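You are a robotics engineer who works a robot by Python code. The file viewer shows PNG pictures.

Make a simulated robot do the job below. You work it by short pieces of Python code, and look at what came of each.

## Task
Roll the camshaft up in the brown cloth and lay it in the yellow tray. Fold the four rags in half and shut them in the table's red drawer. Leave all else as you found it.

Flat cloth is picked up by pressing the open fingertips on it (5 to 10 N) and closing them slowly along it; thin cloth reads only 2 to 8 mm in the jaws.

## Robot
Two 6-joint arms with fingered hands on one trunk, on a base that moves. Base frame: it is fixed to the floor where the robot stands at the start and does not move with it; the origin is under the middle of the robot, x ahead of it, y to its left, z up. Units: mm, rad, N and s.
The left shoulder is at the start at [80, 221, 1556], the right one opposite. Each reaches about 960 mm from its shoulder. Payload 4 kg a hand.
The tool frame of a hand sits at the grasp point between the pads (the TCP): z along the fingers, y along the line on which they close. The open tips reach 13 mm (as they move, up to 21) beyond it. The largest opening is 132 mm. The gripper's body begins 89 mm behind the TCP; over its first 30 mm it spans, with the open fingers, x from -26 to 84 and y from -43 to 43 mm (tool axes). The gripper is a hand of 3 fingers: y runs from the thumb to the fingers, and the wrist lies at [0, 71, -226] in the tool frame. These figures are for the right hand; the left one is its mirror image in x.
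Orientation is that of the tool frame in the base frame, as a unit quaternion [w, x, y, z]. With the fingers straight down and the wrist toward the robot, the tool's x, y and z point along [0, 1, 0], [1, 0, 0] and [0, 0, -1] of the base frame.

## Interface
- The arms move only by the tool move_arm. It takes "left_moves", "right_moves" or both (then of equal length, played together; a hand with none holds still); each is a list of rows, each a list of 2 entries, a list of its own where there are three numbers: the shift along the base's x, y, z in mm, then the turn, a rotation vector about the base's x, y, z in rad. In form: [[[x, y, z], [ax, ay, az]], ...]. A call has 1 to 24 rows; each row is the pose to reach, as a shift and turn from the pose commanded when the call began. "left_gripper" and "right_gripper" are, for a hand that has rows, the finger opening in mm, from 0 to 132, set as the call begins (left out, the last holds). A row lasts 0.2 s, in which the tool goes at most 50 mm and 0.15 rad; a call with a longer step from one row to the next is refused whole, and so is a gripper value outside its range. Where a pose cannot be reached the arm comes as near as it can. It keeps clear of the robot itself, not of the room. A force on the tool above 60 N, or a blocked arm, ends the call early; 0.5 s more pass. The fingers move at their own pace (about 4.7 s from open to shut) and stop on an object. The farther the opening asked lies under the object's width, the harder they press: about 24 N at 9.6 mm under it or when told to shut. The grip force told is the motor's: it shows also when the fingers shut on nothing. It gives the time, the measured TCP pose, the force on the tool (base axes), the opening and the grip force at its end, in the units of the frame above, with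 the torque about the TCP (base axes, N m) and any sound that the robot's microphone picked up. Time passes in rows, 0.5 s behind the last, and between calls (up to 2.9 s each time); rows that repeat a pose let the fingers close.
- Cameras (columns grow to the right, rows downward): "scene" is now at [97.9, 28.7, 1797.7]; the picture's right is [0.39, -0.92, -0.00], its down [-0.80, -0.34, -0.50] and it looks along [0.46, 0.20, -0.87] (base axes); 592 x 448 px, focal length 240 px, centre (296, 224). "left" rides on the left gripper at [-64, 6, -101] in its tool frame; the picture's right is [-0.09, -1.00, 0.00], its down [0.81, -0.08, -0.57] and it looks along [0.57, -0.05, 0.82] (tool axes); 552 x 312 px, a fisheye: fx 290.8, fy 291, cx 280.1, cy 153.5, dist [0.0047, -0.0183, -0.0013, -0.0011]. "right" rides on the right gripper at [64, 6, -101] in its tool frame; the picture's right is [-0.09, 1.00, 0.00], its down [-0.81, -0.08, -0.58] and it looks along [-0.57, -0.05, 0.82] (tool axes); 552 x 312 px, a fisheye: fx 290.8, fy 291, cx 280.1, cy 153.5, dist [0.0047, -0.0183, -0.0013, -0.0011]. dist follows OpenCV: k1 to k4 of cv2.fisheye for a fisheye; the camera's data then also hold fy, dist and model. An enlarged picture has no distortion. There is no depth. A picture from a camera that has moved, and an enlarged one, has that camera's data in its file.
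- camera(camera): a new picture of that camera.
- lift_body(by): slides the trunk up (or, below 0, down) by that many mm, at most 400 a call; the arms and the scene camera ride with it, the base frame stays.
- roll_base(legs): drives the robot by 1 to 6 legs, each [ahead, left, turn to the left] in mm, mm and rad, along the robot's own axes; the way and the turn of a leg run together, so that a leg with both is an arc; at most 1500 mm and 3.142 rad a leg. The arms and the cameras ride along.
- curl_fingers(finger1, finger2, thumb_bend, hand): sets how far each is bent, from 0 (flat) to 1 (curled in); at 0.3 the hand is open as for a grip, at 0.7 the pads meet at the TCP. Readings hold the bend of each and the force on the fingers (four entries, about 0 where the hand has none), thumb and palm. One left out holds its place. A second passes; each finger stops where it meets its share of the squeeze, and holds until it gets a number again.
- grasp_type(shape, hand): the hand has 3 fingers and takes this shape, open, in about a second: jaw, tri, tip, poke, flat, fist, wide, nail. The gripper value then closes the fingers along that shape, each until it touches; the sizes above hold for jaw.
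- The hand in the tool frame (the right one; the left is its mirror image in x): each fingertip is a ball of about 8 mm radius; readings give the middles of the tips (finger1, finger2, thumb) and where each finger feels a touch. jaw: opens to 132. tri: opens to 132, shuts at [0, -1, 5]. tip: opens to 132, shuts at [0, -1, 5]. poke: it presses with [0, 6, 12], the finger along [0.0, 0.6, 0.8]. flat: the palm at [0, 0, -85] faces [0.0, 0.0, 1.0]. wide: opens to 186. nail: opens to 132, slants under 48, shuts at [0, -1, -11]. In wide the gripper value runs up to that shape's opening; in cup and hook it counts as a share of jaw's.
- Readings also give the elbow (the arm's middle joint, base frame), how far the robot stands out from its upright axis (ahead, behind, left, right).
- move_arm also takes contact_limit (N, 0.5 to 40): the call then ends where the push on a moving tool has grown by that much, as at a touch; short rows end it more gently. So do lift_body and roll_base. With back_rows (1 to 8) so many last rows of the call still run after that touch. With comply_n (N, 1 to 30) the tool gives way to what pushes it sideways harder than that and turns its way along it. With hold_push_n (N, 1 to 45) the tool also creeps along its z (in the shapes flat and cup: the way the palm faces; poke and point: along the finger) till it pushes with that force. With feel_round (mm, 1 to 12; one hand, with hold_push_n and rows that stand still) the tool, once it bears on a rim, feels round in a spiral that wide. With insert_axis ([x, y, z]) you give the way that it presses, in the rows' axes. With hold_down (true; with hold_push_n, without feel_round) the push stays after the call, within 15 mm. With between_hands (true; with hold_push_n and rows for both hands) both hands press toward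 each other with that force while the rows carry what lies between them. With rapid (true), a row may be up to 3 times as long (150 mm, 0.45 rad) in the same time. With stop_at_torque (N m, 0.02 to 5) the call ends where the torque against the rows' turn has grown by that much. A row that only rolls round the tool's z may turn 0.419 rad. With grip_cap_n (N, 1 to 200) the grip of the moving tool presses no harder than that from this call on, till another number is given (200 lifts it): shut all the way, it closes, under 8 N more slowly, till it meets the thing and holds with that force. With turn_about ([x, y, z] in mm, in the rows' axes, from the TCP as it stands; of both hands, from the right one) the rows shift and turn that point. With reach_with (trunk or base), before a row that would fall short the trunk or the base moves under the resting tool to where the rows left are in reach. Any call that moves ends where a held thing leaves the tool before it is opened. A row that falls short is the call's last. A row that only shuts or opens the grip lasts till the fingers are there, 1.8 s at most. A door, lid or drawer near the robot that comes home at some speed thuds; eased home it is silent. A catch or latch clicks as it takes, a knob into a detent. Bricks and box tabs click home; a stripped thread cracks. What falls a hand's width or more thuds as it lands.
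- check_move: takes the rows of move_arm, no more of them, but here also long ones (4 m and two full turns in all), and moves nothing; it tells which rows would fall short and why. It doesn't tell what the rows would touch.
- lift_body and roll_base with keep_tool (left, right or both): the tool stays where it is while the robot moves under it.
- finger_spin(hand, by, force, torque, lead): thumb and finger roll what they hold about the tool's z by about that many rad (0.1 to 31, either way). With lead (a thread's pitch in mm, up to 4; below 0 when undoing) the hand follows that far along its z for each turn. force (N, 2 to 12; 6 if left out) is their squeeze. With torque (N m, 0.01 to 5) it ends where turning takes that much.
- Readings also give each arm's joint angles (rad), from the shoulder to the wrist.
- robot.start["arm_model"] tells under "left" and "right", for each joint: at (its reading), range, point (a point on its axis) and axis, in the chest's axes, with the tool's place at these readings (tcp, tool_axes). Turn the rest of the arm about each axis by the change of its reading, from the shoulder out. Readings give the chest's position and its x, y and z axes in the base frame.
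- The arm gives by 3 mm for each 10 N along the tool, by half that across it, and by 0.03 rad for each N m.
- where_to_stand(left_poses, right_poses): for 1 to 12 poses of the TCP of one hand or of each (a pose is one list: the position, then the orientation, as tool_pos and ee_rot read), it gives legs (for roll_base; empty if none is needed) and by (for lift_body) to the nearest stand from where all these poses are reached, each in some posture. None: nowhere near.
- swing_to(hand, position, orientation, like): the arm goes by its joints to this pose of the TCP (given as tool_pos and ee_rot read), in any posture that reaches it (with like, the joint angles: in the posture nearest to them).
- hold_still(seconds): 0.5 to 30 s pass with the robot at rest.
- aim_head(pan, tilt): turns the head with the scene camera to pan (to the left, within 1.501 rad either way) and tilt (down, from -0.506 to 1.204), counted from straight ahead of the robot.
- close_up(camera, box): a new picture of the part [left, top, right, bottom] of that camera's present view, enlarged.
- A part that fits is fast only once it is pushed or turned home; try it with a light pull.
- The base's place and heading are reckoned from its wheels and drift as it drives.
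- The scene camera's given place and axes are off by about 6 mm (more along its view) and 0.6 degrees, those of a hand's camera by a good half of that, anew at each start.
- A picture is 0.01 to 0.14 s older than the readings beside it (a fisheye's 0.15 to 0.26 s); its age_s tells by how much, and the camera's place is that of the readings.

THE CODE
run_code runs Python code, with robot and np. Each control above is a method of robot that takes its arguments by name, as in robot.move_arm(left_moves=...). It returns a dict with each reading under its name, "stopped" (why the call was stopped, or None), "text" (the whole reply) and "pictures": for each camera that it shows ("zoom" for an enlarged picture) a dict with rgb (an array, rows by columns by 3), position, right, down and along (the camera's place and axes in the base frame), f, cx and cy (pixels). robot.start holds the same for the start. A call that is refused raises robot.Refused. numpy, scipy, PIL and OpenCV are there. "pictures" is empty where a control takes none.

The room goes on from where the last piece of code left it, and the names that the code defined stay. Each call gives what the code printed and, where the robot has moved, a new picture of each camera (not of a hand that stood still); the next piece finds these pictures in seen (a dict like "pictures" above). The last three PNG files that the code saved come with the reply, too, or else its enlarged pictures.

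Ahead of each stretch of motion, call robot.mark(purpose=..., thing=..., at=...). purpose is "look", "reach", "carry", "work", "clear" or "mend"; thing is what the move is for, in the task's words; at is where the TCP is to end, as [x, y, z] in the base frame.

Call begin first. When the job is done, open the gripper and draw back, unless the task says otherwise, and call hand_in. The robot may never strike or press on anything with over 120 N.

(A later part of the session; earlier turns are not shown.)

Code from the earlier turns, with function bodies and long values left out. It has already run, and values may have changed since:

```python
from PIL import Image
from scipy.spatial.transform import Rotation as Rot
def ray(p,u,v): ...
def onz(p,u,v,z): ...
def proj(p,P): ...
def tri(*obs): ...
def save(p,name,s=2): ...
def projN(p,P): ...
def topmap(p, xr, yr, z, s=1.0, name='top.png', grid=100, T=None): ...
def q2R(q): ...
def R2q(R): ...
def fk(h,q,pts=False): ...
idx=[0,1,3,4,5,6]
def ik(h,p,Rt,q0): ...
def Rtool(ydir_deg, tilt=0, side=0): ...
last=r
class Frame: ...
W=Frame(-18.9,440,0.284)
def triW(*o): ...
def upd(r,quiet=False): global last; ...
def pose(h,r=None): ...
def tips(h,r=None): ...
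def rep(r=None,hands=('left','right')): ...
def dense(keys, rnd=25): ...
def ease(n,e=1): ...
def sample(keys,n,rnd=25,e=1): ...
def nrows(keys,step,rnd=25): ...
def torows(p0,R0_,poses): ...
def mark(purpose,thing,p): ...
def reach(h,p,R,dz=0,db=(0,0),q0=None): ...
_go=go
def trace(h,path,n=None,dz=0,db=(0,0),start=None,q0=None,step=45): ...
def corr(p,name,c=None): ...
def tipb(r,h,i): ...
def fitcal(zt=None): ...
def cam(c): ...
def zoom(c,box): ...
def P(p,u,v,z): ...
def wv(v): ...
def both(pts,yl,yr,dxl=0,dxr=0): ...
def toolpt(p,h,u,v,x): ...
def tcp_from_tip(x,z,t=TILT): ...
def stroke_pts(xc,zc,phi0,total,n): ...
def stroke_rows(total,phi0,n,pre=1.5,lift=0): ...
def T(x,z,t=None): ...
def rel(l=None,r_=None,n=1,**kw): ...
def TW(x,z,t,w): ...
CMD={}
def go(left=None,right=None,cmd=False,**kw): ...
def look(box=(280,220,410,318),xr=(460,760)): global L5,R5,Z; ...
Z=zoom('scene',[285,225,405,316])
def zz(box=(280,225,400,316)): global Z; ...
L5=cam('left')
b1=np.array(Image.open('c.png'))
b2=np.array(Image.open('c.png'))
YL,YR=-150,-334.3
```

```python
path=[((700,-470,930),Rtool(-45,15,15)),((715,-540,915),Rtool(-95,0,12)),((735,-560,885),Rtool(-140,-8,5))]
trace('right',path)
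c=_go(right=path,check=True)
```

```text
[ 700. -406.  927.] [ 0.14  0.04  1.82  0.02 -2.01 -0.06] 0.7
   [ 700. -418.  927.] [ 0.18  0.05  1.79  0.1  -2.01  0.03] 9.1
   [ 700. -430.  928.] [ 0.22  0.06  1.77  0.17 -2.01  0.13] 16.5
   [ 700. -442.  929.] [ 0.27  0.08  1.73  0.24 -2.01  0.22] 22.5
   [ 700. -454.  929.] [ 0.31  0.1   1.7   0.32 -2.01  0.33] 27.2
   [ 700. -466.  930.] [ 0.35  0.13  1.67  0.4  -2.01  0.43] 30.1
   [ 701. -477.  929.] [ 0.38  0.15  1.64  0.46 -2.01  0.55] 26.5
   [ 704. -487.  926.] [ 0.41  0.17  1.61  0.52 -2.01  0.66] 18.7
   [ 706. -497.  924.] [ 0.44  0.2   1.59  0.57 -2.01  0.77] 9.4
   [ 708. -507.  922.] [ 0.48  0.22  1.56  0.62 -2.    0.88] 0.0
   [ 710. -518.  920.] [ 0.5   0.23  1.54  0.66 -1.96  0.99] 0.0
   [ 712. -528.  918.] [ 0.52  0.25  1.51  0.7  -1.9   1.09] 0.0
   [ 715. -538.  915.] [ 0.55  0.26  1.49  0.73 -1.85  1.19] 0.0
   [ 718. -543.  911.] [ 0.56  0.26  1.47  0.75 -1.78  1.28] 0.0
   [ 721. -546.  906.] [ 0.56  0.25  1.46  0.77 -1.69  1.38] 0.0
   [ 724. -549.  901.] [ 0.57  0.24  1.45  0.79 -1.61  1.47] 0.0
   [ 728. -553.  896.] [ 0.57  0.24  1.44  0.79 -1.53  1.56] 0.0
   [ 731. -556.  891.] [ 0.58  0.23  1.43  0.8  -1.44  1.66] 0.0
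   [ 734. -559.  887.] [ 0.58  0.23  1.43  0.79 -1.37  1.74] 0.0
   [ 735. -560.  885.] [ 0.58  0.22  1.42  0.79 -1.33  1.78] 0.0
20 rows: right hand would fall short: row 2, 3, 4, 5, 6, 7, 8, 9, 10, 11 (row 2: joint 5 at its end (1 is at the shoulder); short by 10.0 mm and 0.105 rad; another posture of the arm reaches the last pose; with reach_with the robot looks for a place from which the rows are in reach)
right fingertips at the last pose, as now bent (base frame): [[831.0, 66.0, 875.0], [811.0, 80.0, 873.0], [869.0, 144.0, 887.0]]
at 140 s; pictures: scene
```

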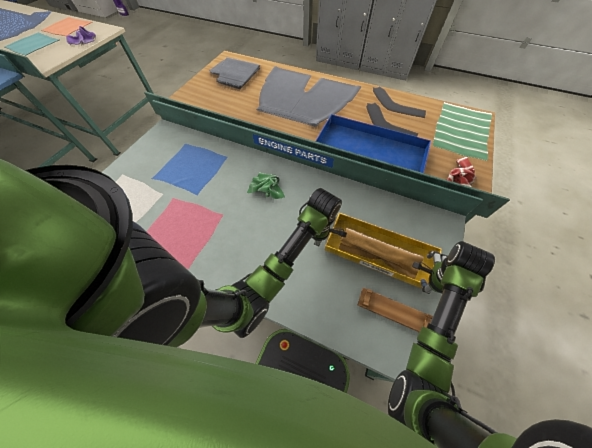

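```python
def fkW(h,q):
    C=np.array(last['chest axes']).T;c=np.array(last['chest position']);p,R=fk(h,q)
    R=W.R.T@C@R;U,_,Vt=np.linalg.svd(R);return W.w(C@p+c),U@Vt
def jkeys(h,p,R,hint=None,m=6,lift=0):
    q0=np.array(last[h+'_joint angles'],float);qq,e=reach(h,p,R,q0=hint if hint is not None else q0);q1=np.zeros(7);q1[idx]=qq
    assert e<1,('ik',e,qq)
    p0,R0_=pose(h);a,_=fkW(h,q0);b,_=fkW(h,q1);K=[]
    for t in np.arange(1,m)/m:
        pp,RR_=fkW(h,q0+(q1-q0)*t);pp=pp+(p0-a)*(1-t)+(np.array(p)-b)*t+[0,0,lift*np.sin(np.pi*t)];K.append((pp,RR_))
    return K+[(np.array(p,float),R)]
path=jkeys('right',(735,-560,885),Rtool(-140,-8,5),hint=[0.58,0.22,0,1.42,0.79,-1.33,1.78])
for p,R in path: print(p.round(),R[:,2].round(2))
mark('look','camshaft',(735,-560,885))
r=go(right=path,step=46)
R5=cam('right');print(proj(R5,W.b((770,-410,818))));save(R5,'a.png')
```

```text
[ 725. -436.  921.] [ 0.58 -0.12 -0.81]
[ 739. -474.  913.] [ 0.54 -0.24 -0.81]
[ 742. -508.  904.] [ 0.45 -0.3  -0.84]
[ 740. -534.  894.] [ 0.33 -0.28 -0.9 ]
[ 735. -551.  886.] [ 0.22 -0.17 -0.96]
[ 735. -560.  885.] [ 0.16  0.02 -0.99]
t 144.5 stopped None chest z 1467.7
  left [714.2 -20.  926.6] z [ 0.54  0.   -0.84] y [ 0.84 -0.    0.54] F [0.2 0.2 0.1] w 69.5 gf 0.1 ff [0.0, 0.0, 0.0, 0.0, 0.1, 0.0]
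  right [ 734.4 -560.8  884.6] z [ 0.15  0.02 -0.99] y [-0.76 -0.64 -0.13] F [ 0.5  1.3 -0.9] w 70.0 gf 0.1 ff [0.0, 0.0, 0.1, 0.0, 0.1, 0.0]
  > right joints allow a turn about the tool's z of: [1.047, -1.222]
[160.068 199.618]
at 145 s; pictures: scene, right, a.png
```

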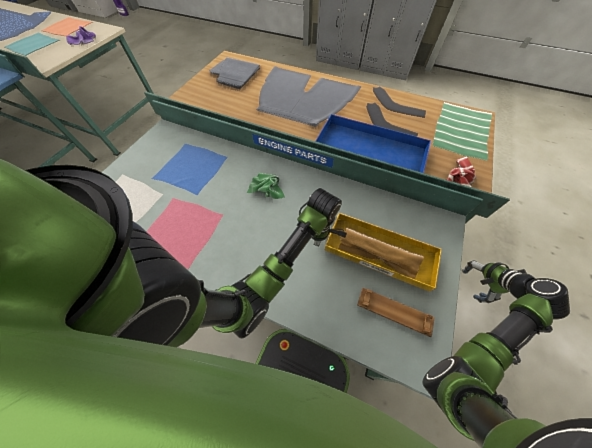

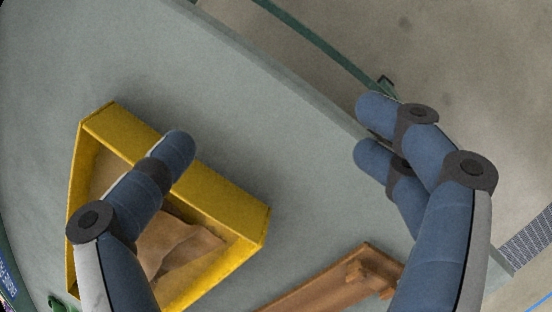

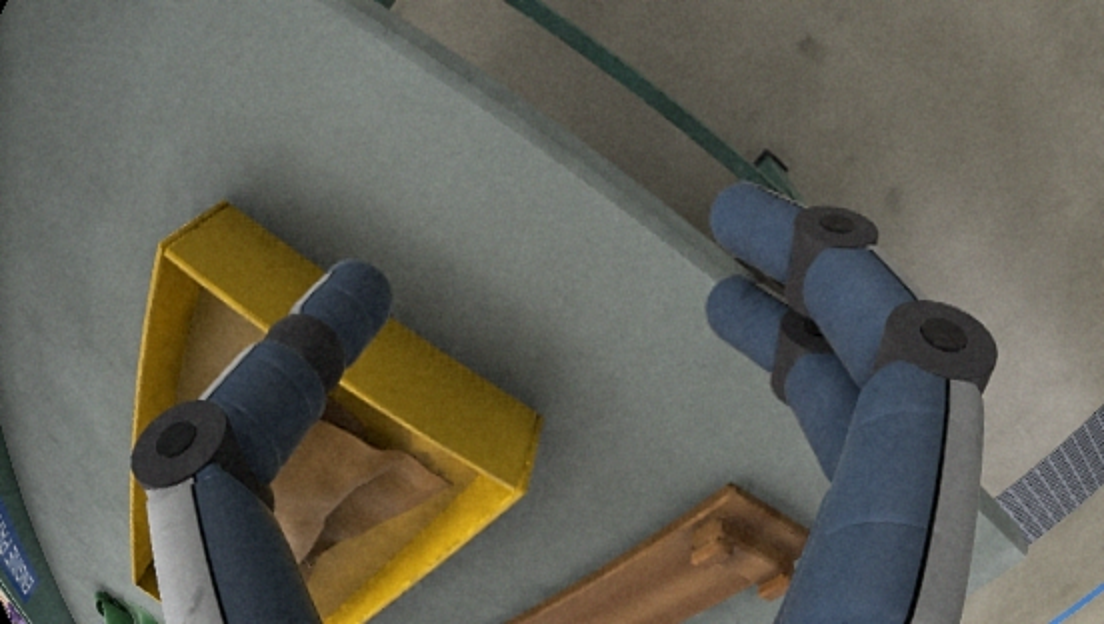

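```python
def campose(h,p,R):
    sx=1 if h=='right' else -1
    c=dict(R5 if h=='right' else L5);Rn=q2R(last[h+'_ee_rot']);tn=np.array(last[h+'_tool_pos'])
    c0=cam(h);M=W.R@R@Rn.T
    for k in ('right','down','along'): c[k]=M@c0[k]
    c['position']=W.b(p)+M@(c0['position']-tn);return c
for p,R in [((770,-550,885),Rtool(-160,-3,-5)),((775,-540,885),Rtool(-165,0,-8)),((780,-545,880),Rtool(-165,0,0))]:
    c=campose('right',np.array(p,float),R);print(reach('right',p,R),[proj(c,W.b((x,-410,818))).round() for x in (730,770,810)],W.w(c['position']).round())
```

```text
(array([ 0.49,  0.34,  1.28,  0.63, -1.19,  2.23]), np.float64(0.0)) [array([282., 221.]), array([240., 213.]), array([198., 203.])] [ 782. -625.  980.]
(array([ 0.47,  0.37,  1.25,  0.58, -1.18,  2.37]), np.float64(0.0)) [array([299., 206.]), array([256., 202.]), array([212., 197.])] [ 787. -620.  977.]
(array([ 0.42,  0.33,  1.3 ,  0.47, -1.1 ,  2.36]), np.float64(0.0)) [array([305., 237.]), array([261., 233.]), array([216., 227.])] [ 788. -611.  982.]
at 145 s; pictures: none, as the robot has not moved
```

```python
mark('look','camshaft',(778,-550,880))
r=go(right=[((778,-552,880),Rtool(-165,0,-5))],step=40)
R5=cam('right');u,v=proj(R5,W.b((768,-410,818)));print(u,v)
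Zr=zoom('right',[u-75,v-65,u+75,v+85]);im=Zr['rgb'][::-1,::-1].astype(float);Image.fromarray(np.clip(255*(im/255)**0.65,0,255).astype('uint8')).resize((900,900),Image.BICUBIC).save('a.png')
```

```text
t 146.4 stopped None chest z 1467.7
  left [714.  -20.  926.7] z [ 0.54  0.   -0.84] y [ 0.84 -0.    0.54] F [0.3 0.2 0. ] w 69.5 gf 0.1 ff [0.0, 0.0, 0.0, 0.0, 0.1, 0.0]
  right [ 778.  -551.8  879.7] z [-0.02  0.08 -1.  ] y [-0.97 -0.26 -0.  ] F [-0.4 -0.1 -0.3] w 70.0 gf 0.0 ff [0.1, 0.1, 0.0, 0.1, 0.1, 0.1]
  > right joints allow a turn about the tool's z of: [0.524, -1.745]
260.0835736950383 224.80979671110293
at 146 s; pictures: scene, right, a.png
```

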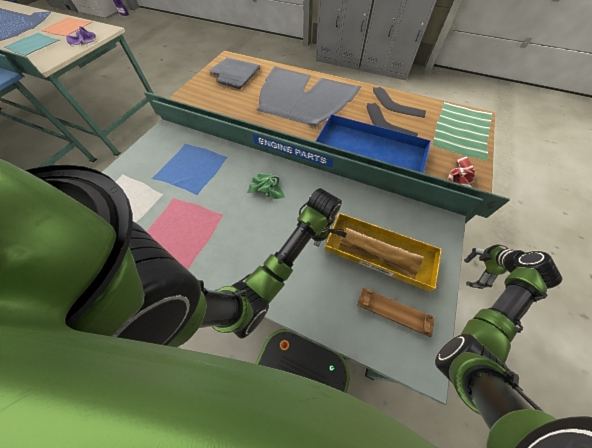

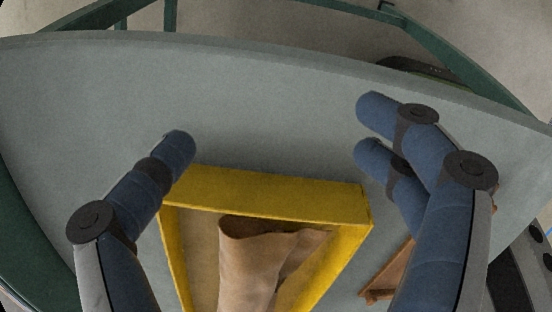

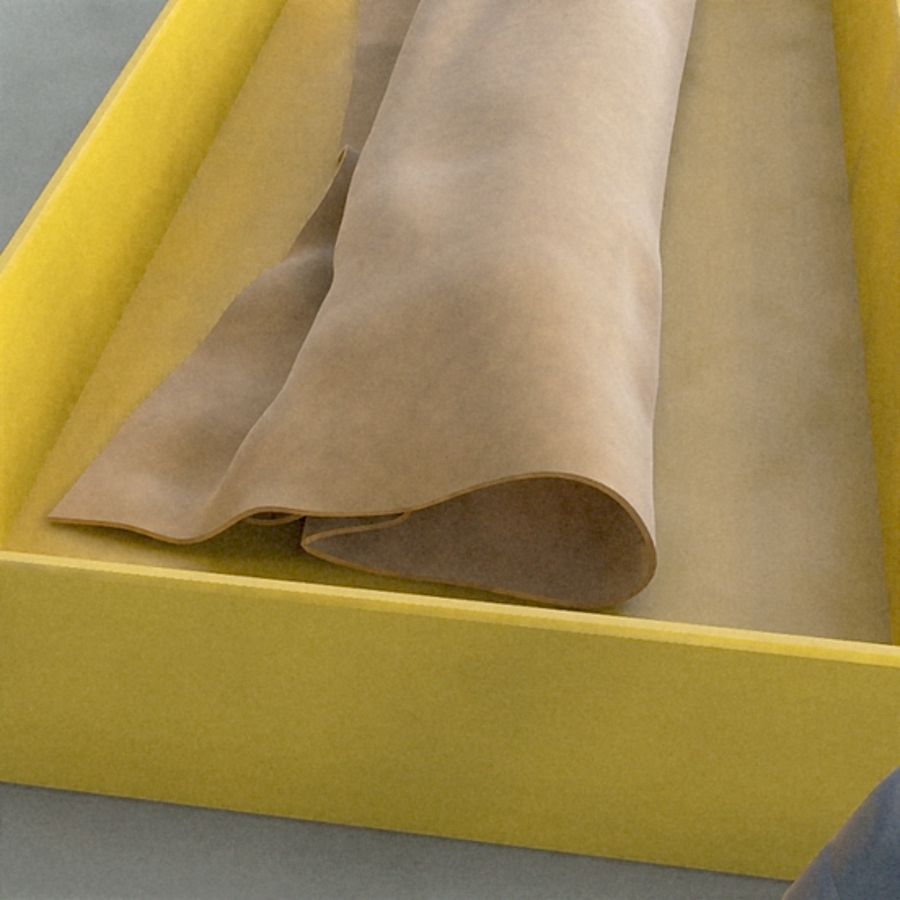

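```python
QL=[-0.2,0,0,1.3,-0.3,-0.7,-2.6];QR=[-0.2,0,0,1.3,0.3,-0.7,2.6]
print(reach('left',(772,-168,816),Rtool(180,0),q0=QL),reach('left',(772,-168,900),Rtool(180,0),q0=QL))
for yw in (-180,-174,-170): print(yw,reach('right',(772,-314,816),Rtool(yw,0),q0=QR),reach('right',(772,-314,900),Rtool(yw,0),q0=QR))
# table work with base at (120,170)
db=(120-178,170+141)
for dz in (0,-50):
  print('dz',dz)
  for x in (420,500,600,700,760):
    for y in (73,140):
        print(x,y,reach('left',(x,170+y,816),Rtool(176,0),dz,db,QL),reach('left',(x,170+y,900),Rtool(176,0),dz,db,QL))
```

```text
(array([-0.51,  0.41,  0.99, -0.44, -0.81, -2.42]), np.float64(0.0)) (array([-0.51,  0.37,  1.3 , -0.36, -1.06, -2.56]), np.float64(0.0))
-180 (array([-0.01,  0.19,  1.28,  0.15, -0.77,  3.  ]), np.float64(41.5)) (array([-0.  ,  0.17,  1.55,  0.13, -1.02,  3.  ]), np.float64(48.9))
-174 (array([-0.04,  0.2 ,  1.29,  0.11, -0.79,  3.  ]), np.float64(16.9)) (array([-0.04,  0.18,  1.55,  0.11, -1.04,  3.  ]), np.float64(22.8))
-170 (array([-0.07,  0.2 ,  1.29,  0.09, -0.79,  3.  ]), np.float64(0.3)) (array([-0.06,  0.18,  1.56,  0.09, -1.04,  3.  ]), np.float64(5.3))
dz 0
420 73 (array([-0.75, -0.44,  1.91, -0.51, -0.96, -2.28]), np.float64(0.0)) (array([-0.75, -0.46,  2.17, -0.45, -1.17, -2.4 ]), np.float64(0.0))
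420 140 (array([-0.47, -0.54,  1.97, -0.35, -0.8 , -2.59]), np.float64(0.0)) (array([-0.47, -0.57,  2.23, -0.29, -1.02, -2.68]), np.float64(0.0))
500 73 (array([-0.56, -0.27,  1.79, -0.38, -0.92, -2.52]), np.float64(0.0)) (array([-0.55, -0.28,  2.04, -0.33, -1.15, -2.62]), np.float64(0.0))
500 140 (array([-0.32, -0.34,  1.85, -0.21, -0.83, -2.81]), np.float64(0.0)) (array([-0.32, -0.36,  2.1 , -0.18, -1.07, -2.86]), np.float64(0.0))
600 73 (array([-0.41, -0.03,  1.57, -0.28, -0.88, -2.7 ]), np.float64(0.0)) (array([-0.41, -0.04,  1.82, -0.24, -1.12, -2.78]), np.float64(0.0))
600 140 (array([-0.23, -0.09,  1.63, -0.13, -0.85, -2.93]), np.float64(0.0)) (array([-0.23, -0.09,  1.88, -0.11, -1.09, -2.97]), np.float64(0.0))
700 73 (array([-0.33,  0.23,  1.25, -0.22, -0.81, -2.79]), np.float64(0.0)) (array([-0.33,  0.21,  1.52, -0.18, -1.05, -2.86]), np.float64(0.0))
700 140 (array([-0.18,  0.18,  1.31, -0.09, -0.8 , -3.  ]), np.float64(0.0)) (array([-0.19,  0.17,  1.58, -0.09, -1.05, -3.  ]), np.float64(3.8))
760 73 (array([-0.29,  0.42,  0.97, -0.21, -0.71, -2.82]), np.float64(0.0)) (array([-0.29,  0.37,  1.29, -0.16, -0.98, -2.89]), np.float64(0.0))
760 140 (array([-0.16,  0.37,  1.05, -0.09, -0.72, -3.  ]), np.float64(1.9)) (array([-0.17,  0.33,  1.35, -0.1 , -0.98, -3.  ]), np.float64(7.3))
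dz -50
420 73 (array([-0.75, -0.46,  2.07, -0.47, -1.08, -2.36]), np.float64(0.0)) (array([-0.75, -0.44,  2.31, -0.43, -1.31, -2.47]), np.float64(0.0))
420 140 (array([-0.47, -0.56,  2.13, -0.31, -0.93, -2.65]), np.float64(0.0)) (array([-0.47, -0.56,  2.37, -0.27, -1.17, -2.73]), np.float64(0.0))
500 73 (array([-0.56, -0.28,  1.95, -0.35, -1.05, -2.59]), np.float64(0.0)) (array([-0.55, -0.26,  2.17, -0.31, -1.29, -2.67]), np.float64(0.0))
500 140 (array([-0.32, -0.36,  2.  , -0.19, -0.97, -2.84]), np.float64(0.0)) (array([-0.32, -0.34,  2.23, -0.17, -1.22, -2.89]), np.float64(0.0))
600 73 (array([-0.41, -0.04,  1.73, -0.25, -1.02, -2.75]), np.float64(0.0)) (array([-0.41, -0.02,  1.94, -0.22, -1.26, -2.81]), np.float64(0.0))
600 140 (array([-0.23, -0.1 ,  1.78, -0.12, -0.99, -2.96]), np.float64(0.0)) (array([-0.23, -0.07,  2.  , -0.1 , -1.24, -2.99]), np.float64(0.0))
700 73 (array([-0.33,  0.21,  1.42, -0.19, -0.96, -2.84]), np.float64(0.0)) (array([-0.33,  0.23,  1.64, -0.17, -1.19, -2.88]), np.float64(0.0))
700 140 (array([-0.19,  0.16,  1.48, -0.09, -0.95, -3.  ]), np.float64(1.8)) (array([-0.19,  0.18,  1.7 , -0.1 , -1.19, -3.  ]), np.float64(6.8))
760 73 (array([-0.29,  0.38,  1.18, -0.18, -0.88, -2.86]), np.float64(0.0)) (array([-0.29,  0.38,  1.42, -0.15, -1.12, -2.91]), np.float64(0.0))
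760 140 (array([-0.17,  0.34,  1.24, -0.09, -0.88, -3.  ]), np.float64(5.2)) (array([-0.18,  0.34,  1.48, -0.1 , -1.12, -3.  ]), np.float64(10.5))
at 146 s; pictures: none, as the robot has not moved
```

```python
YL,YR=-179,-303
RL=Rtool(170,0);RRt=Rtool(-169,0)
pl=jkeys('left',(772,YL,895),RL,hint=QL,lift=15);pr=[((776,-470,900),Rtool(-162,0)),((772,YR,895),RRt)]
for p,R in pl: print(p.round(),R[:,2].round(2))
print(nrows([pose('left')]+pl,48))
mark('mend','camshaft',(772,YR,816))
r=go(left=pl,right=pr,step=48,lg=76,rg=76)
zz((315,205,455,311))
```

```text
[745. -86. 937.] [ 0.56 -0.31 -0.76]
[ 752. -142.  943.] [ 0.42 -0.55 -0.72]
[ 743. -180.  938.] [ 0.19 -0.64 -0.75]
[ 736. -194.  923.] [-0.02 -0.54 -0.84]
[ 743. -190.  905.] [-0.1  -0.3  -0.95]
[ 772. -179.  895.] [ 0.  0. -1.]
25
Traceback (most recent call last):
  File "code76", line 8, in <module>
    r=go(left=pl,right=pr,step=48,lg=76,rg=76)
  File "code46", line 8, in go
    r=_go2(left,right,**kw)
  File "code14", line 6, in go
    with contextlib.redirect_stdout(io.StringIO()): c=_go(left,right,check=True,**ck)
                                                      ~~~^^^^^^^^^^^^^^^^^^^^^^^^^^^^
  File "code9", line 67, in go
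    r=robot.check_move(**a);print(n,'rows:',r['text']);return r
Refused: the rows must be a list of 1 to 24 entries
at 146 s; pictures: none, as the robot has not moved
```

```python
r=go(left=pl,right=pr,n=24,e=0,lg=76,rg=76)
zz((315,205,455,311))
L5=cam('left');R5=cam('right')
topmap(L5,(660,880),(-300,-60),822,2.2,'c.png',T=W.b,grid=20);b1=np.array(Image.open('c.png'))
topmap(R5,(660,880),(-420,-180),822,2.2,'c.png',T=W.b,grid=20);b2=np.array(Image.open('c.png'))
Image.fromarray(np.concatenate([b1,b2],1)).save('c.png')
```

```text
Traceback (most recent call last):
  File "code77", line 2, in <module>
    r=go(left=pl,right=pr,n=24,e=0,lg=76,rg=76)
  File "code46", line 8, in go
    r=_go2(left,right,**kw)
  File "code14", line 8, in go
    raise RuntimeError('CHECK: '+c['text'])
RuntimeError: CHECK: left hand would fall short: row 23, 24 (row 23: joint 6 at its end (1 is at the shoulder); short by 1.0 mm and 0.559 rad; another posture of the arm reaches the last pose; with reach_with the robot looks for a place from which the rows are in reach)
left fingertips at the last pose, as now bent (base frame): [[729.0, 492.0, 889.0], [732.0, 468.0, 889.0], [817.0, 490.0, 890.0]]
right fingertips at the last pose, as now bent (base frame): [[775.0, 335.0, 890.0], [764.0, 357.0, 890.0], [847.0, 386.0, 891.0]]
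at 146 s; pictures: scene
```

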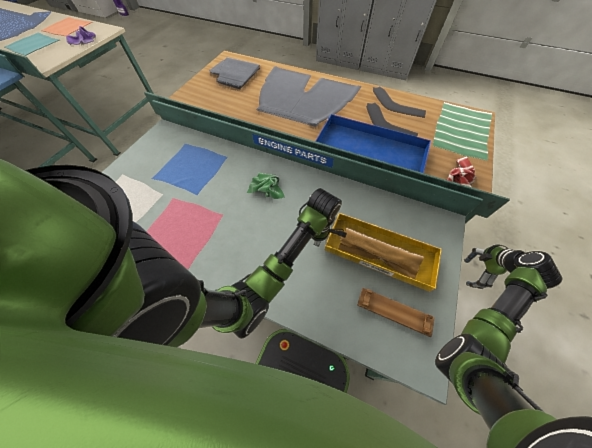

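```python
def torows(p0,R0_,poses):
    out=[];prev=np.zeros(3)
    for p,R in poses:
        rv=Rot.from_matrix(R@R0_.T).as_rotvec();a=np.linalg.norm(rv)
        if a>1:
            alt=rv*(1-2*np.pi/a)
            if np.linalg.norm(alt-prev)<np.linalg.norm(rv-prev): rv=alt
        prev=rv;out.append([(W.R@(p-p0)).round(2).tolist(),(W.R@rv).round(5).tolist()])
    return out
QN=[-0.2,0,0,1.3,-0.3,-0.7,-2.6]
RL=Rtool(180,0);RRt=Rtool(173,0)
print(reach('right',(772,YR,816),RRt,q0=QN),reach('right',(772,YR,930),RRt,q0=QN),reach('left',(772,YL,816),RL,q0=QN))
for p,R in jkeys('right',(772,YR,930),RRt,hint=QN,m=12):
    T_=p+np.array(last['right_fingertips'])@R.T;print(p.round(),T_[:,2].min().round(),(p+R@[64,6,-101]).round())
```

```text
(array([-0.14,  0.21,  1.28, -0.24, -0.82, -2.77]), np.float64(0.0)) (array([-0.14,  0.2 ,  1.62, -0.19, -1.15, -2.86]), np.float64(0.0)) (array([-0.53,  0.43,  0.95, -0.46, -0.81, -2.4 ]), np.float64(0.0))
[ 799. -572.  885.] 879.0 [ 822. -602.  999.]
[ 832. -579.  905.] 891.0 [ 849. -564. 1023.]
[ 870. -566.  933.] 910.0 [ 865. -513. 1041.]
[ 903. -531.  963.] 930.0 [ 866. -456. 1049.]
[ 925. -477.  986.] 946.0 [ 853. -403. 1046.]
[ 930. -414.  999.] 955.0 [ 829. -360. 1035.]
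[ 917. -353.  998.] 956.0 [ 800. -334. 1018.]
[ 888. -303.  985.] 949.0 [ 772. -326. 1003.]
[ 852. -273.  964.] 938.0 [ 752. -332.  993.]
[ 816. -266.  944.] 928.0 [ 743. -346.  994.]
[ 787. -278.  931.] 922.0 [ 746. -360. 1008.]
[ 772. -303.  930.] 925.0 [ 758. -366. 1031.]
at 146 s; pictures: none, as the robot has not moved
```

```python
def swing(h,p,R,hint):
    qq,e=reach(h,p,R,q0=hint);q=np.zeros(7);q[idx]=qq
    r=upd(robot.swing_to(hand=h,position=W.b(p).tolist(),orientation=R2q(W.R@R).tolist(),like=q.tolist()));CMD[h]=(np.array(p,float),R);return r
mark('mend','camshaft',(772,YR,816))
swing('right',(772,YR-8,925),RRt,QN);print(last['right_joint angles'])
pl=jkeys('left',(772,YL+4,895),RL,hint=QN,lift=15)
r=go(left=pl,right=[((772,YR,895),RRt)],n=24,e=0,lg=76,rg=76)
zz((315,205,455,311))
L5=cam('left');R5=cam('right')
topmap(L5,(660,880),(-300,-60),822,2.2,'c.png',T=W.b,grid=20);b1=np.array(Image.open('c.png'))
topmap(R5,(660,880),(-420,-180),822,2.2,'c.png',T=W.b,grid=20);b2=np.array(Image.open('c.png'))
Image.fromarray(np.concatenate([b1,b2],1)).save('c.png')
```

```text
t 152.6 stopped None chest z 1467.7
  left [714.2 -19.3 926.6] z [ 0.54  0.   -0.84] y [ 0.84 -0.    0.54] F [ 0.3  0.2 -0.1] w 69.5 gf 0.0 ff [0.1, 0.1, 0.0, 0.1, 0.0, 0.0]
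  right [ 771.7 -310.7  925. ] z [ 0. -0. -1.] y [-0.99  0.12 -0.  ] F [0.6 1.2 0. ] w 70.0 gf 0.1 ff [0.0, 0.0, 0.0, 0.0, 0.1, 0.0]
[-0.12, 0.187, 0.0, 1.627, -0.176, -1.133, -2.873]
t 158.1 stopped None chest z 1467.7
  left [ 772.3 -175.5  894.7] z [-0. -0. -1.] y [-1.  0.  0.] F [-0.6  0.4  0.6] w 75.2 gf 0.1 ff [0.0, 0.0, 0.0, 0.1, 0.0, 0.0]
  right [ 771.5 -303.   895.2] z [ 0.  0. -1.] y [-0.99  0.12 -0.  ] F [-0.2  0.1  0.4] w 75.2 gf 0.0 ff [0.0, 0.0, 0.0, 0.0, 0.0, 0.1]
  > left joints allow a turn about the tool's z of: [0.349, -0.524]
  > right joints allow a turn about the tool's z of: [0.524, 0.0]
at 158 s; pictures: scene, right, left, a.png, b.png, c.png
```

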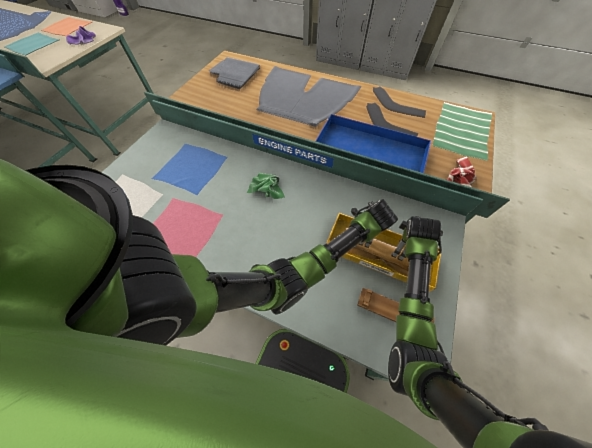

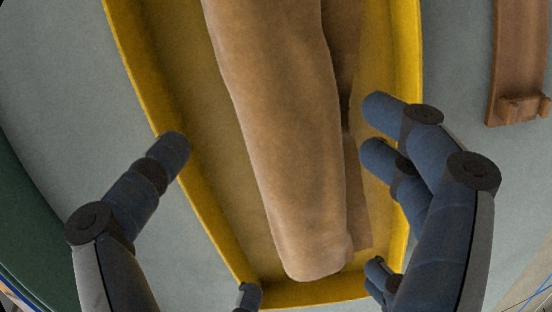

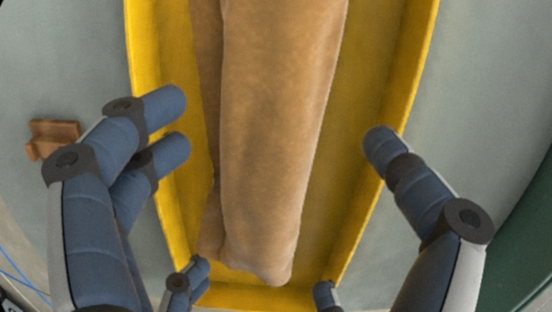

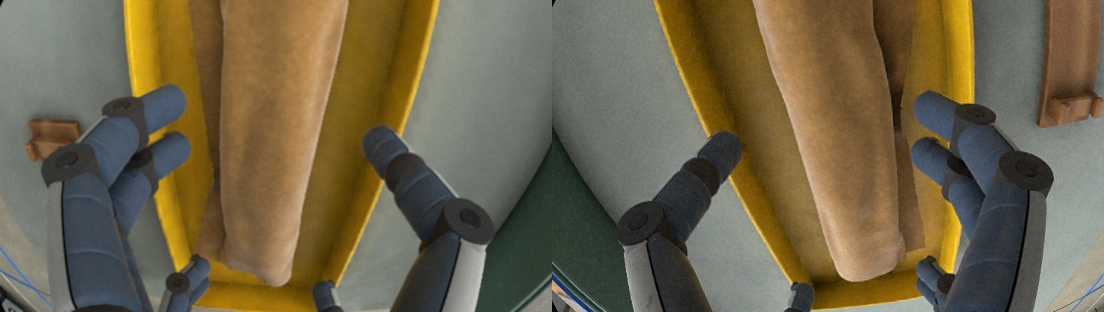

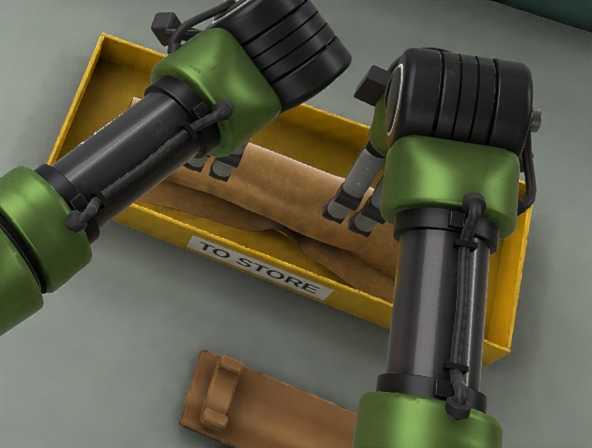

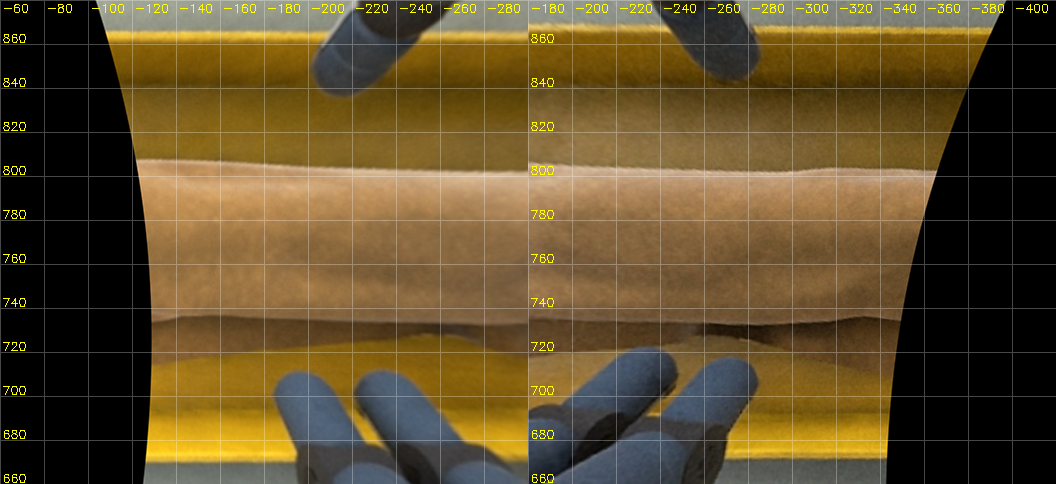

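```python
YL,YR=-176,-304
def b2(pts,yl=None,yr=None,ywl=180,ywr=180):
    return dict(left=[((x,YL if yl is None else yl,z),Rtool(ywl,t)) for x,z,t in pts],right=[((x,YR if yr is None else yr,z),Rtool(ywr,t)) for x,z,t in pts])
r=go(**b2([(770,826,0)],ywr=173),cmd=True,step=22,quiet=True)
r=go(**b2([(770,812,0)],ywr=173),cmd=True,n=3,e=0,contact_limit=4)
print(tips('left'),tips('right'))
```

```text
t 161.0 stopped stopped in row 3 (left hand): the force on the tool changed by as much as was asked; the commanded pose now lies on the row's line, as far along as the tool got chest z 1467.6
  left [ 770.4 -176.8  820.1] z [-0.01 -0.   -1.  ] y [-1.    0.    0.01] F [-0.4  0.8  1.4] w 75.7 gf 0.1 ff [0.0, 0.0, 0.0, 0.0, 0.0, 0.0]
  right [ 770.1 -303.9  820.4] z [-0.  0. -1.] y [-0.99  0.12  0.  ] F [0.2 0.2 1. ] w 75.7 gf 0.1 ff [0.0, 0.1, 0.0, 0.0, 0.0, 0.0]
  > left joints allow a turn about the tool's z of: [0.349, -0.524]
  > right joints allow a turn about the tool's z of: [0.524, 0.0]
  > stopped in row 3 (left hand): the force on the tool changed by as much as was asked; the commanded pose now lies on the row's line, as far along as the tool got
[[ 724.692 -164.867  815.268]
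 [ 724.191 -189.265  815.78 ]
 [ 817.598 -176.482  815.765]] [[ 723.226 -308.847  815.47 ]
 [ 725.976 -285.709  815.111]
 [ 816.618 -308.977  816.909]]
at 161 s; pictures: scene, right, left
```

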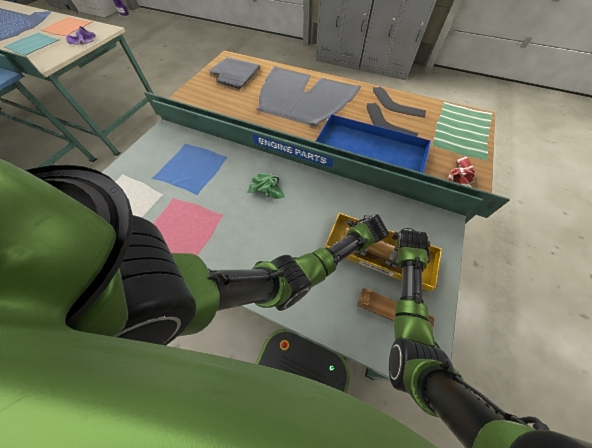

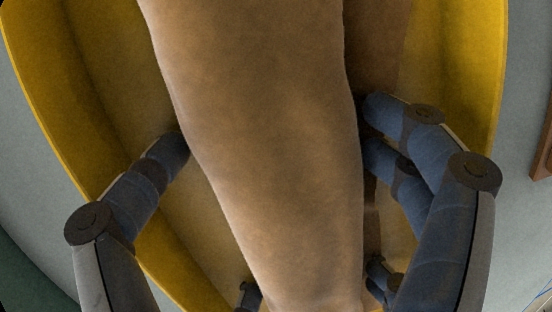

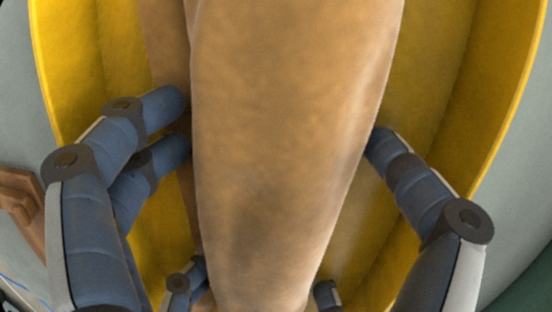

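```python
r=rel([0,0,-1],[0,0,-1.2],n=12,left_gripper=20,right_gripper=20)
print(tips('left'),tips('right'))
```

```text
t 164.4 stopped None chest z 1467.8
  left [ 770.4 -176.8  820.1] z [-0.01 -0.   -1.  ] y [-1.    0.    0.01] F [0.8 0.2 2.8] w 11.7 gf 0.5 ff [0.0, 0.1, 0.0, 0.0, 2.0, 0.1]
  right [ 769.9 -303.8  820.8] z [-0.  0. -1.] y [-0.99  0.12  0.  ] F [-0.1  0.2  2. ] w 13.6 gf 0.2 ff [0.1, 0.0, 0.0, 0.0, 2.3, 0.1]
  > left joints allow a turn about the tool's z of: [0.349, -0.524]
  > right joints allow a turn about the tool's z of: [0.524, 0.0]
[[ 756.506 -164.365  815.866]
 [ 757.694 -188.868  815.035]
 [ 786.105 -177.271  815.982]] [[ 753.812 -314.408  815.761]
 [ 756.128 -290.411  815.567]
 [ 785.452 -306.074  816.682]]
at 164 s; pictures: scene, right, left
```

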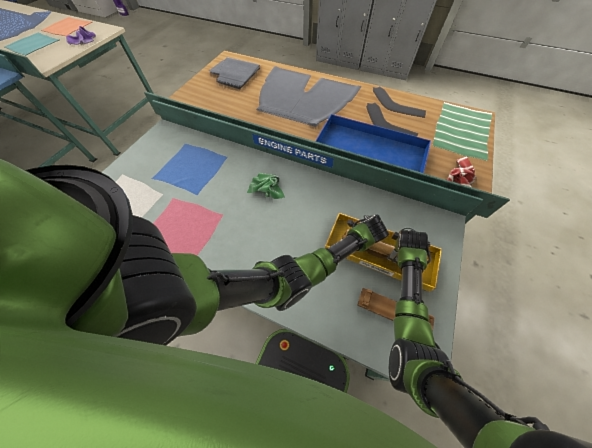

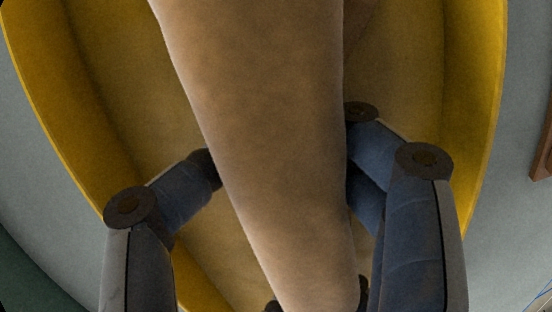

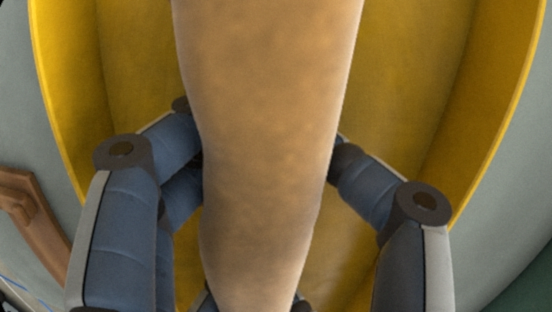

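```python
mark('mend','camshaft',(480,106,816))
r=go(**b2([(770,900,0),(720,915,0),(630,905,0)],ywr=175),step=28,rnd=20)
print(tips('left'),tips('right'));zz((290,215,450,336))
```

```text
t 167.0 stopped None chest z 1467.7
  left [ 630.4 -175.4  904.4] z [ 0. -0. -1.] y [-1.  0. -0.] F [-0.4  0.2 -4.8] w 11.2 gf 0.3 ff [0.0, 0.1, 0.0, 0.0, 0.4, 0.0]
  right [ 630.7 -304.1  903.9] z [-0. -0. -1.] y [-1.    0.08  0.  ] F [ 0.9  0.9 -4.1] w 13.4 gf 0.9 ff [0.1, 0.1, 0.1, 0.0, 0.4, 0.0]
  > left joints allow a turn about the tool's z of: [0.349, -0.524]
  > right joints allow a turn about the tool's z of: [0.524, 0.0]
[[ 614.937 -163.665  897.852]
 [ 615.729 -187.365  898.764]
 [ 646.432 -175.171  898.745]] [[ 612.938 -314.252  898.037]
 [ 614.101 -290.966  898.172]
 [ 647.537 -305.027  898.994]]
at 167 s; pictures: scene, right, left, a.png, b.png
```

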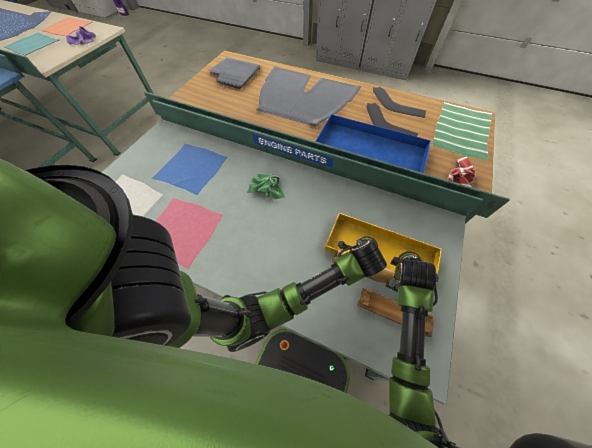

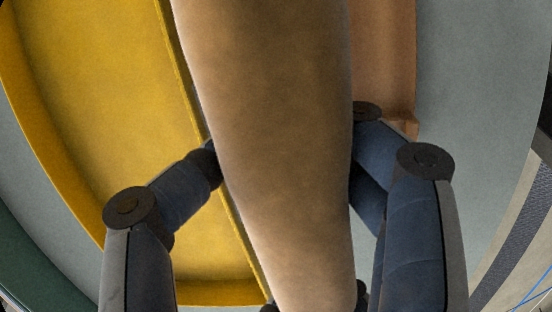

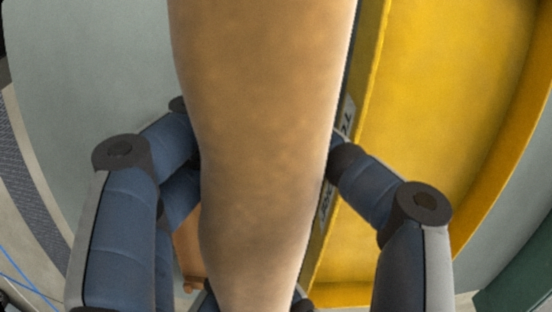

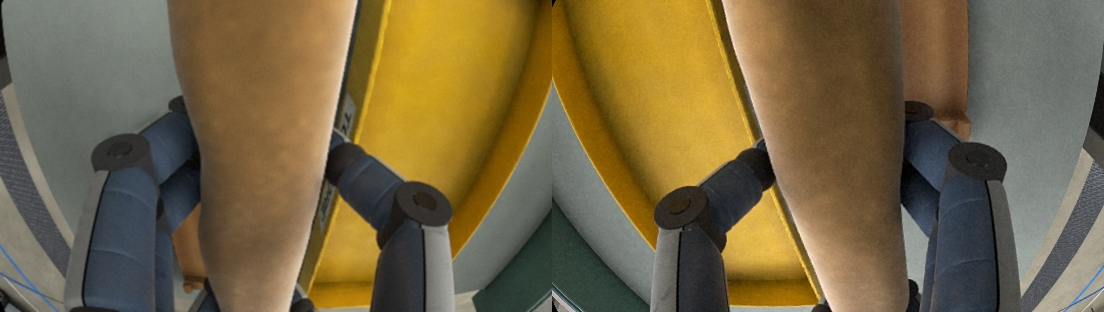

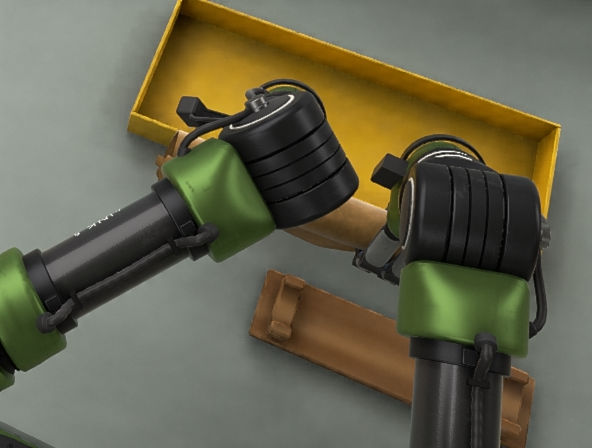

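```python
r=upd(robot.roll_base(legs=[[-62,291,-0.006]]),True)
print(last['robot x, y, heading'],W.w(last['chest position']),pose('left')[0],pose('right')[0])
YC=150;YL,YR=YC+64,YC-64
r=go(**b2([(500,865,0),(495,845,0),(522,824,0)],ywr=180),step=26,rnd=10)
r=go(**b2([(530,812,0)],ywr=180),cmd=True,n=3,e=0,contact_limit=4)
print(tips('left'),tips('right'));zz((280,225,420,331))
```

```text
[44.0, 611.0, 0.286] [ 113.035  149.205 1467.7  ] [566.871 111.219 904.5  ] [566.452 -17.625 903.8  ]
t 181.1 stopped None chest z 1467.7
  left [522.  214.9 824.7] z [ 0. -0. -1.] y [-1.  0. -0.] F [-1.  -0.5 -4.6] w 11.2 gf 0.3 ff [0.0, 0.1, 0.0, 0.1, 0.3, 0.0]
  right [521.8  86.7 824.3] z [ 0.  0. -1.] y [-1.  0. -0.] F [ 0.2  1.4 -4.8] w 13.4 gf 0.2 ff [0.0, 0.0, 0.0, 0.0, 0.3, 0.1]
  > left joints allow a turn about the tool's z of: [0.349, -0.698]
  > right joints allow a turn about the tool's z of: [0.698, -0.349]
t 182.4 stopped stopped in row 3 (right hand): the force on the tool changed by as much as was asked; the commanded pose now lies on the row's line, as far along as the tool got chest z 1467.6
  left [527.  215.2 817. ] z [ 0. -0. -1.] y [-1.  0. -0.] F [-0.5 -0.7 -4.4] w 11.4 gf 0.3 ff [0.0, 0.1, 0.0, 0.0, 0.4, 0.0]
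  right [527.9  86.8 817.4] z [-0.  0. -1.] y [-1.  0.  0.] F [ 0.4  1.2 -4. ] w 13.9 gf 0.6 ff [0.1, 0.1, 0.0, 0.0, 0.4, 0.0]
  > left joints allow a turn about the tool's z of: [0.349, -0.698]
  > right joints allow a turn about the tool's z of: [0.698, -0.349]
  > stopped in row 3 (right hand): the force on the tool changed by as much as was asked; the commanded pose now lies on the row's line, as far along as the tool got
[[511.569 226.924 810.452]
 [512.257 203.221 811.364]
 [543.013 215.28  811.345]] [[509.341  74.695 811.306]
 [511.146  98.994 811.379]
 [546.146  87.083 812.457]]
at 182 s; pictures: scene, right, left, a.png, b.png
```

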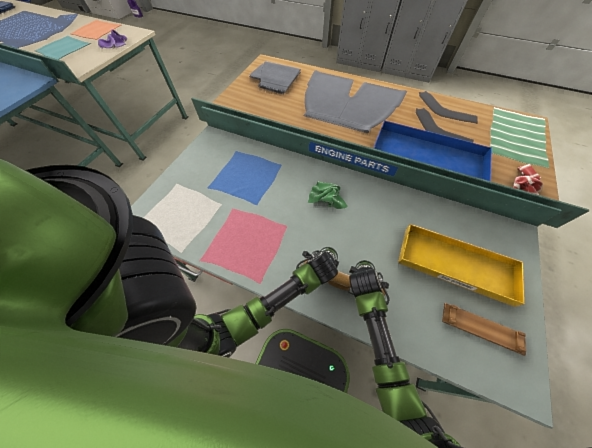

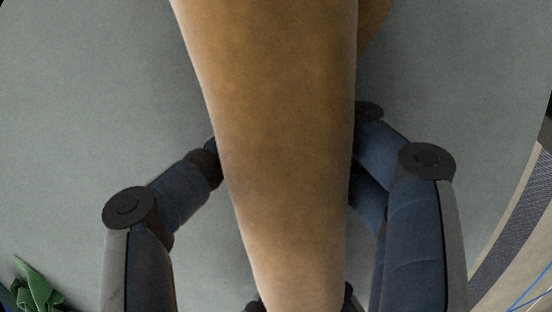

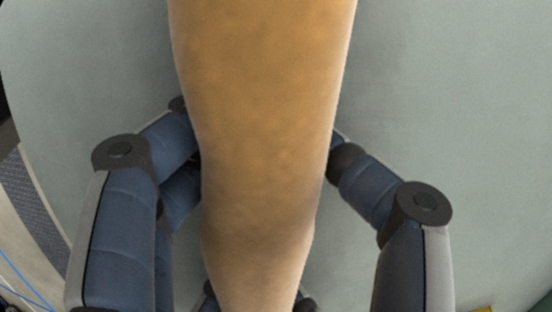

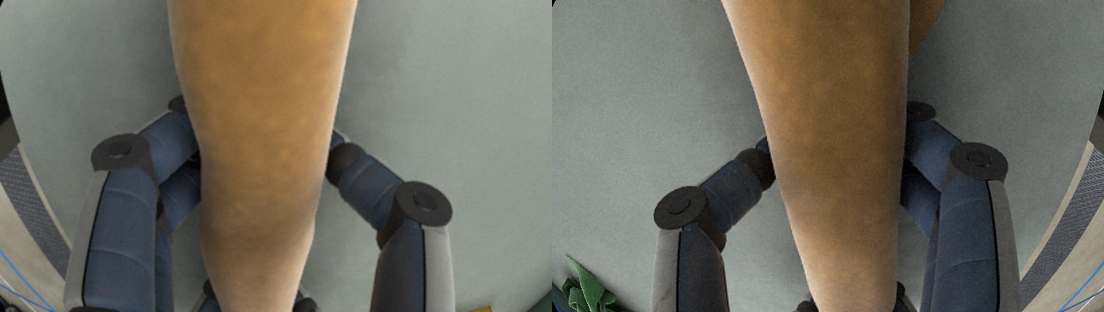

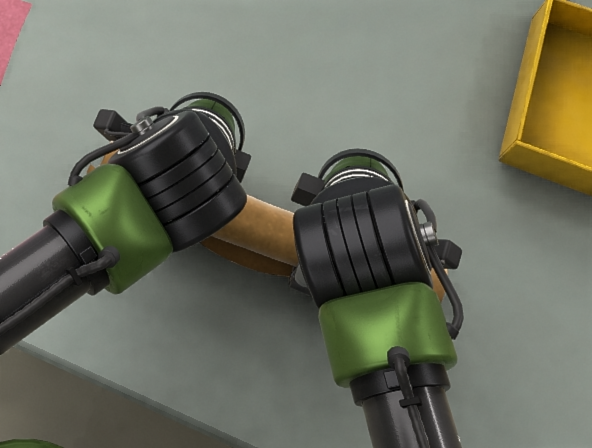

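```python
rows=[[wv([-max(0,i-5)*1.8,0,-3]),[0,0,0]] for i in range(16)]
r=upd(robot.move_arm(left_moves=rows,right_moves=rows,left_gripper=96,right_gripper=96))
print(tips('left'),tips('right'))
def look(box=(270,225,420,338),xr=(380,640),z=803):
    global Z,L5,R5
    Z=zoom('scene',list(box));L5=cam('left');R5=cam('right')
    topmap(Z,xr,(YC-200,YC+200),z,2.2,'a.png',T=W.b,grid=20)
    topmap(L5,xr,(YC-20,YC+200),z,2.2,'b.png',T=W.b,grid=20);b1=np.array(Image.open('b.png'))
    topmap(R5,xr,(YC-200,YC+20),z,2.2,'b.png',T=W.b,grid=20);b2=np.array(Image.open('b.png'))
    Image.fromarray(np.concatenate([b1,b2],1)).save('b.png')
look()
```

```text
t 186.2 stopped None chest z 1467.8
  left [507.7 215.3 815.1] z [ 0. -0. -1.] y [-1.  0. -0.] F [0.3 0.6 1.9] w 95.0 gf 0.0 ff [0.0, 0.0, 0.0, 0.0, 0.1, 0.0]
  right [509.1  87.2 815.3] z [-0.  0. -1.] y [-1.  0.  0.] F [1.5 0.3 3.2] w 96.4 gf 0.2 ff [0.0, 0.0, 0.1, 0.0, 0.1, 0.0]
  > left joints allow a turn about the tool's z of: [0.349, -0.698]
  > right joints allow a turn about the tool's z of: [0.698, -0.349]
[[451.526 227.036 809.338]
 [451.415 203.636 810.347]
 [564.465 214.716 811.459]] [[453.519  75.368 810.843]
 [453.423  99.67  810.56 ]
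 [567.125  87.241 811.491]]
at 186 s; pictures: scene, right, left, a.png, b.png
```

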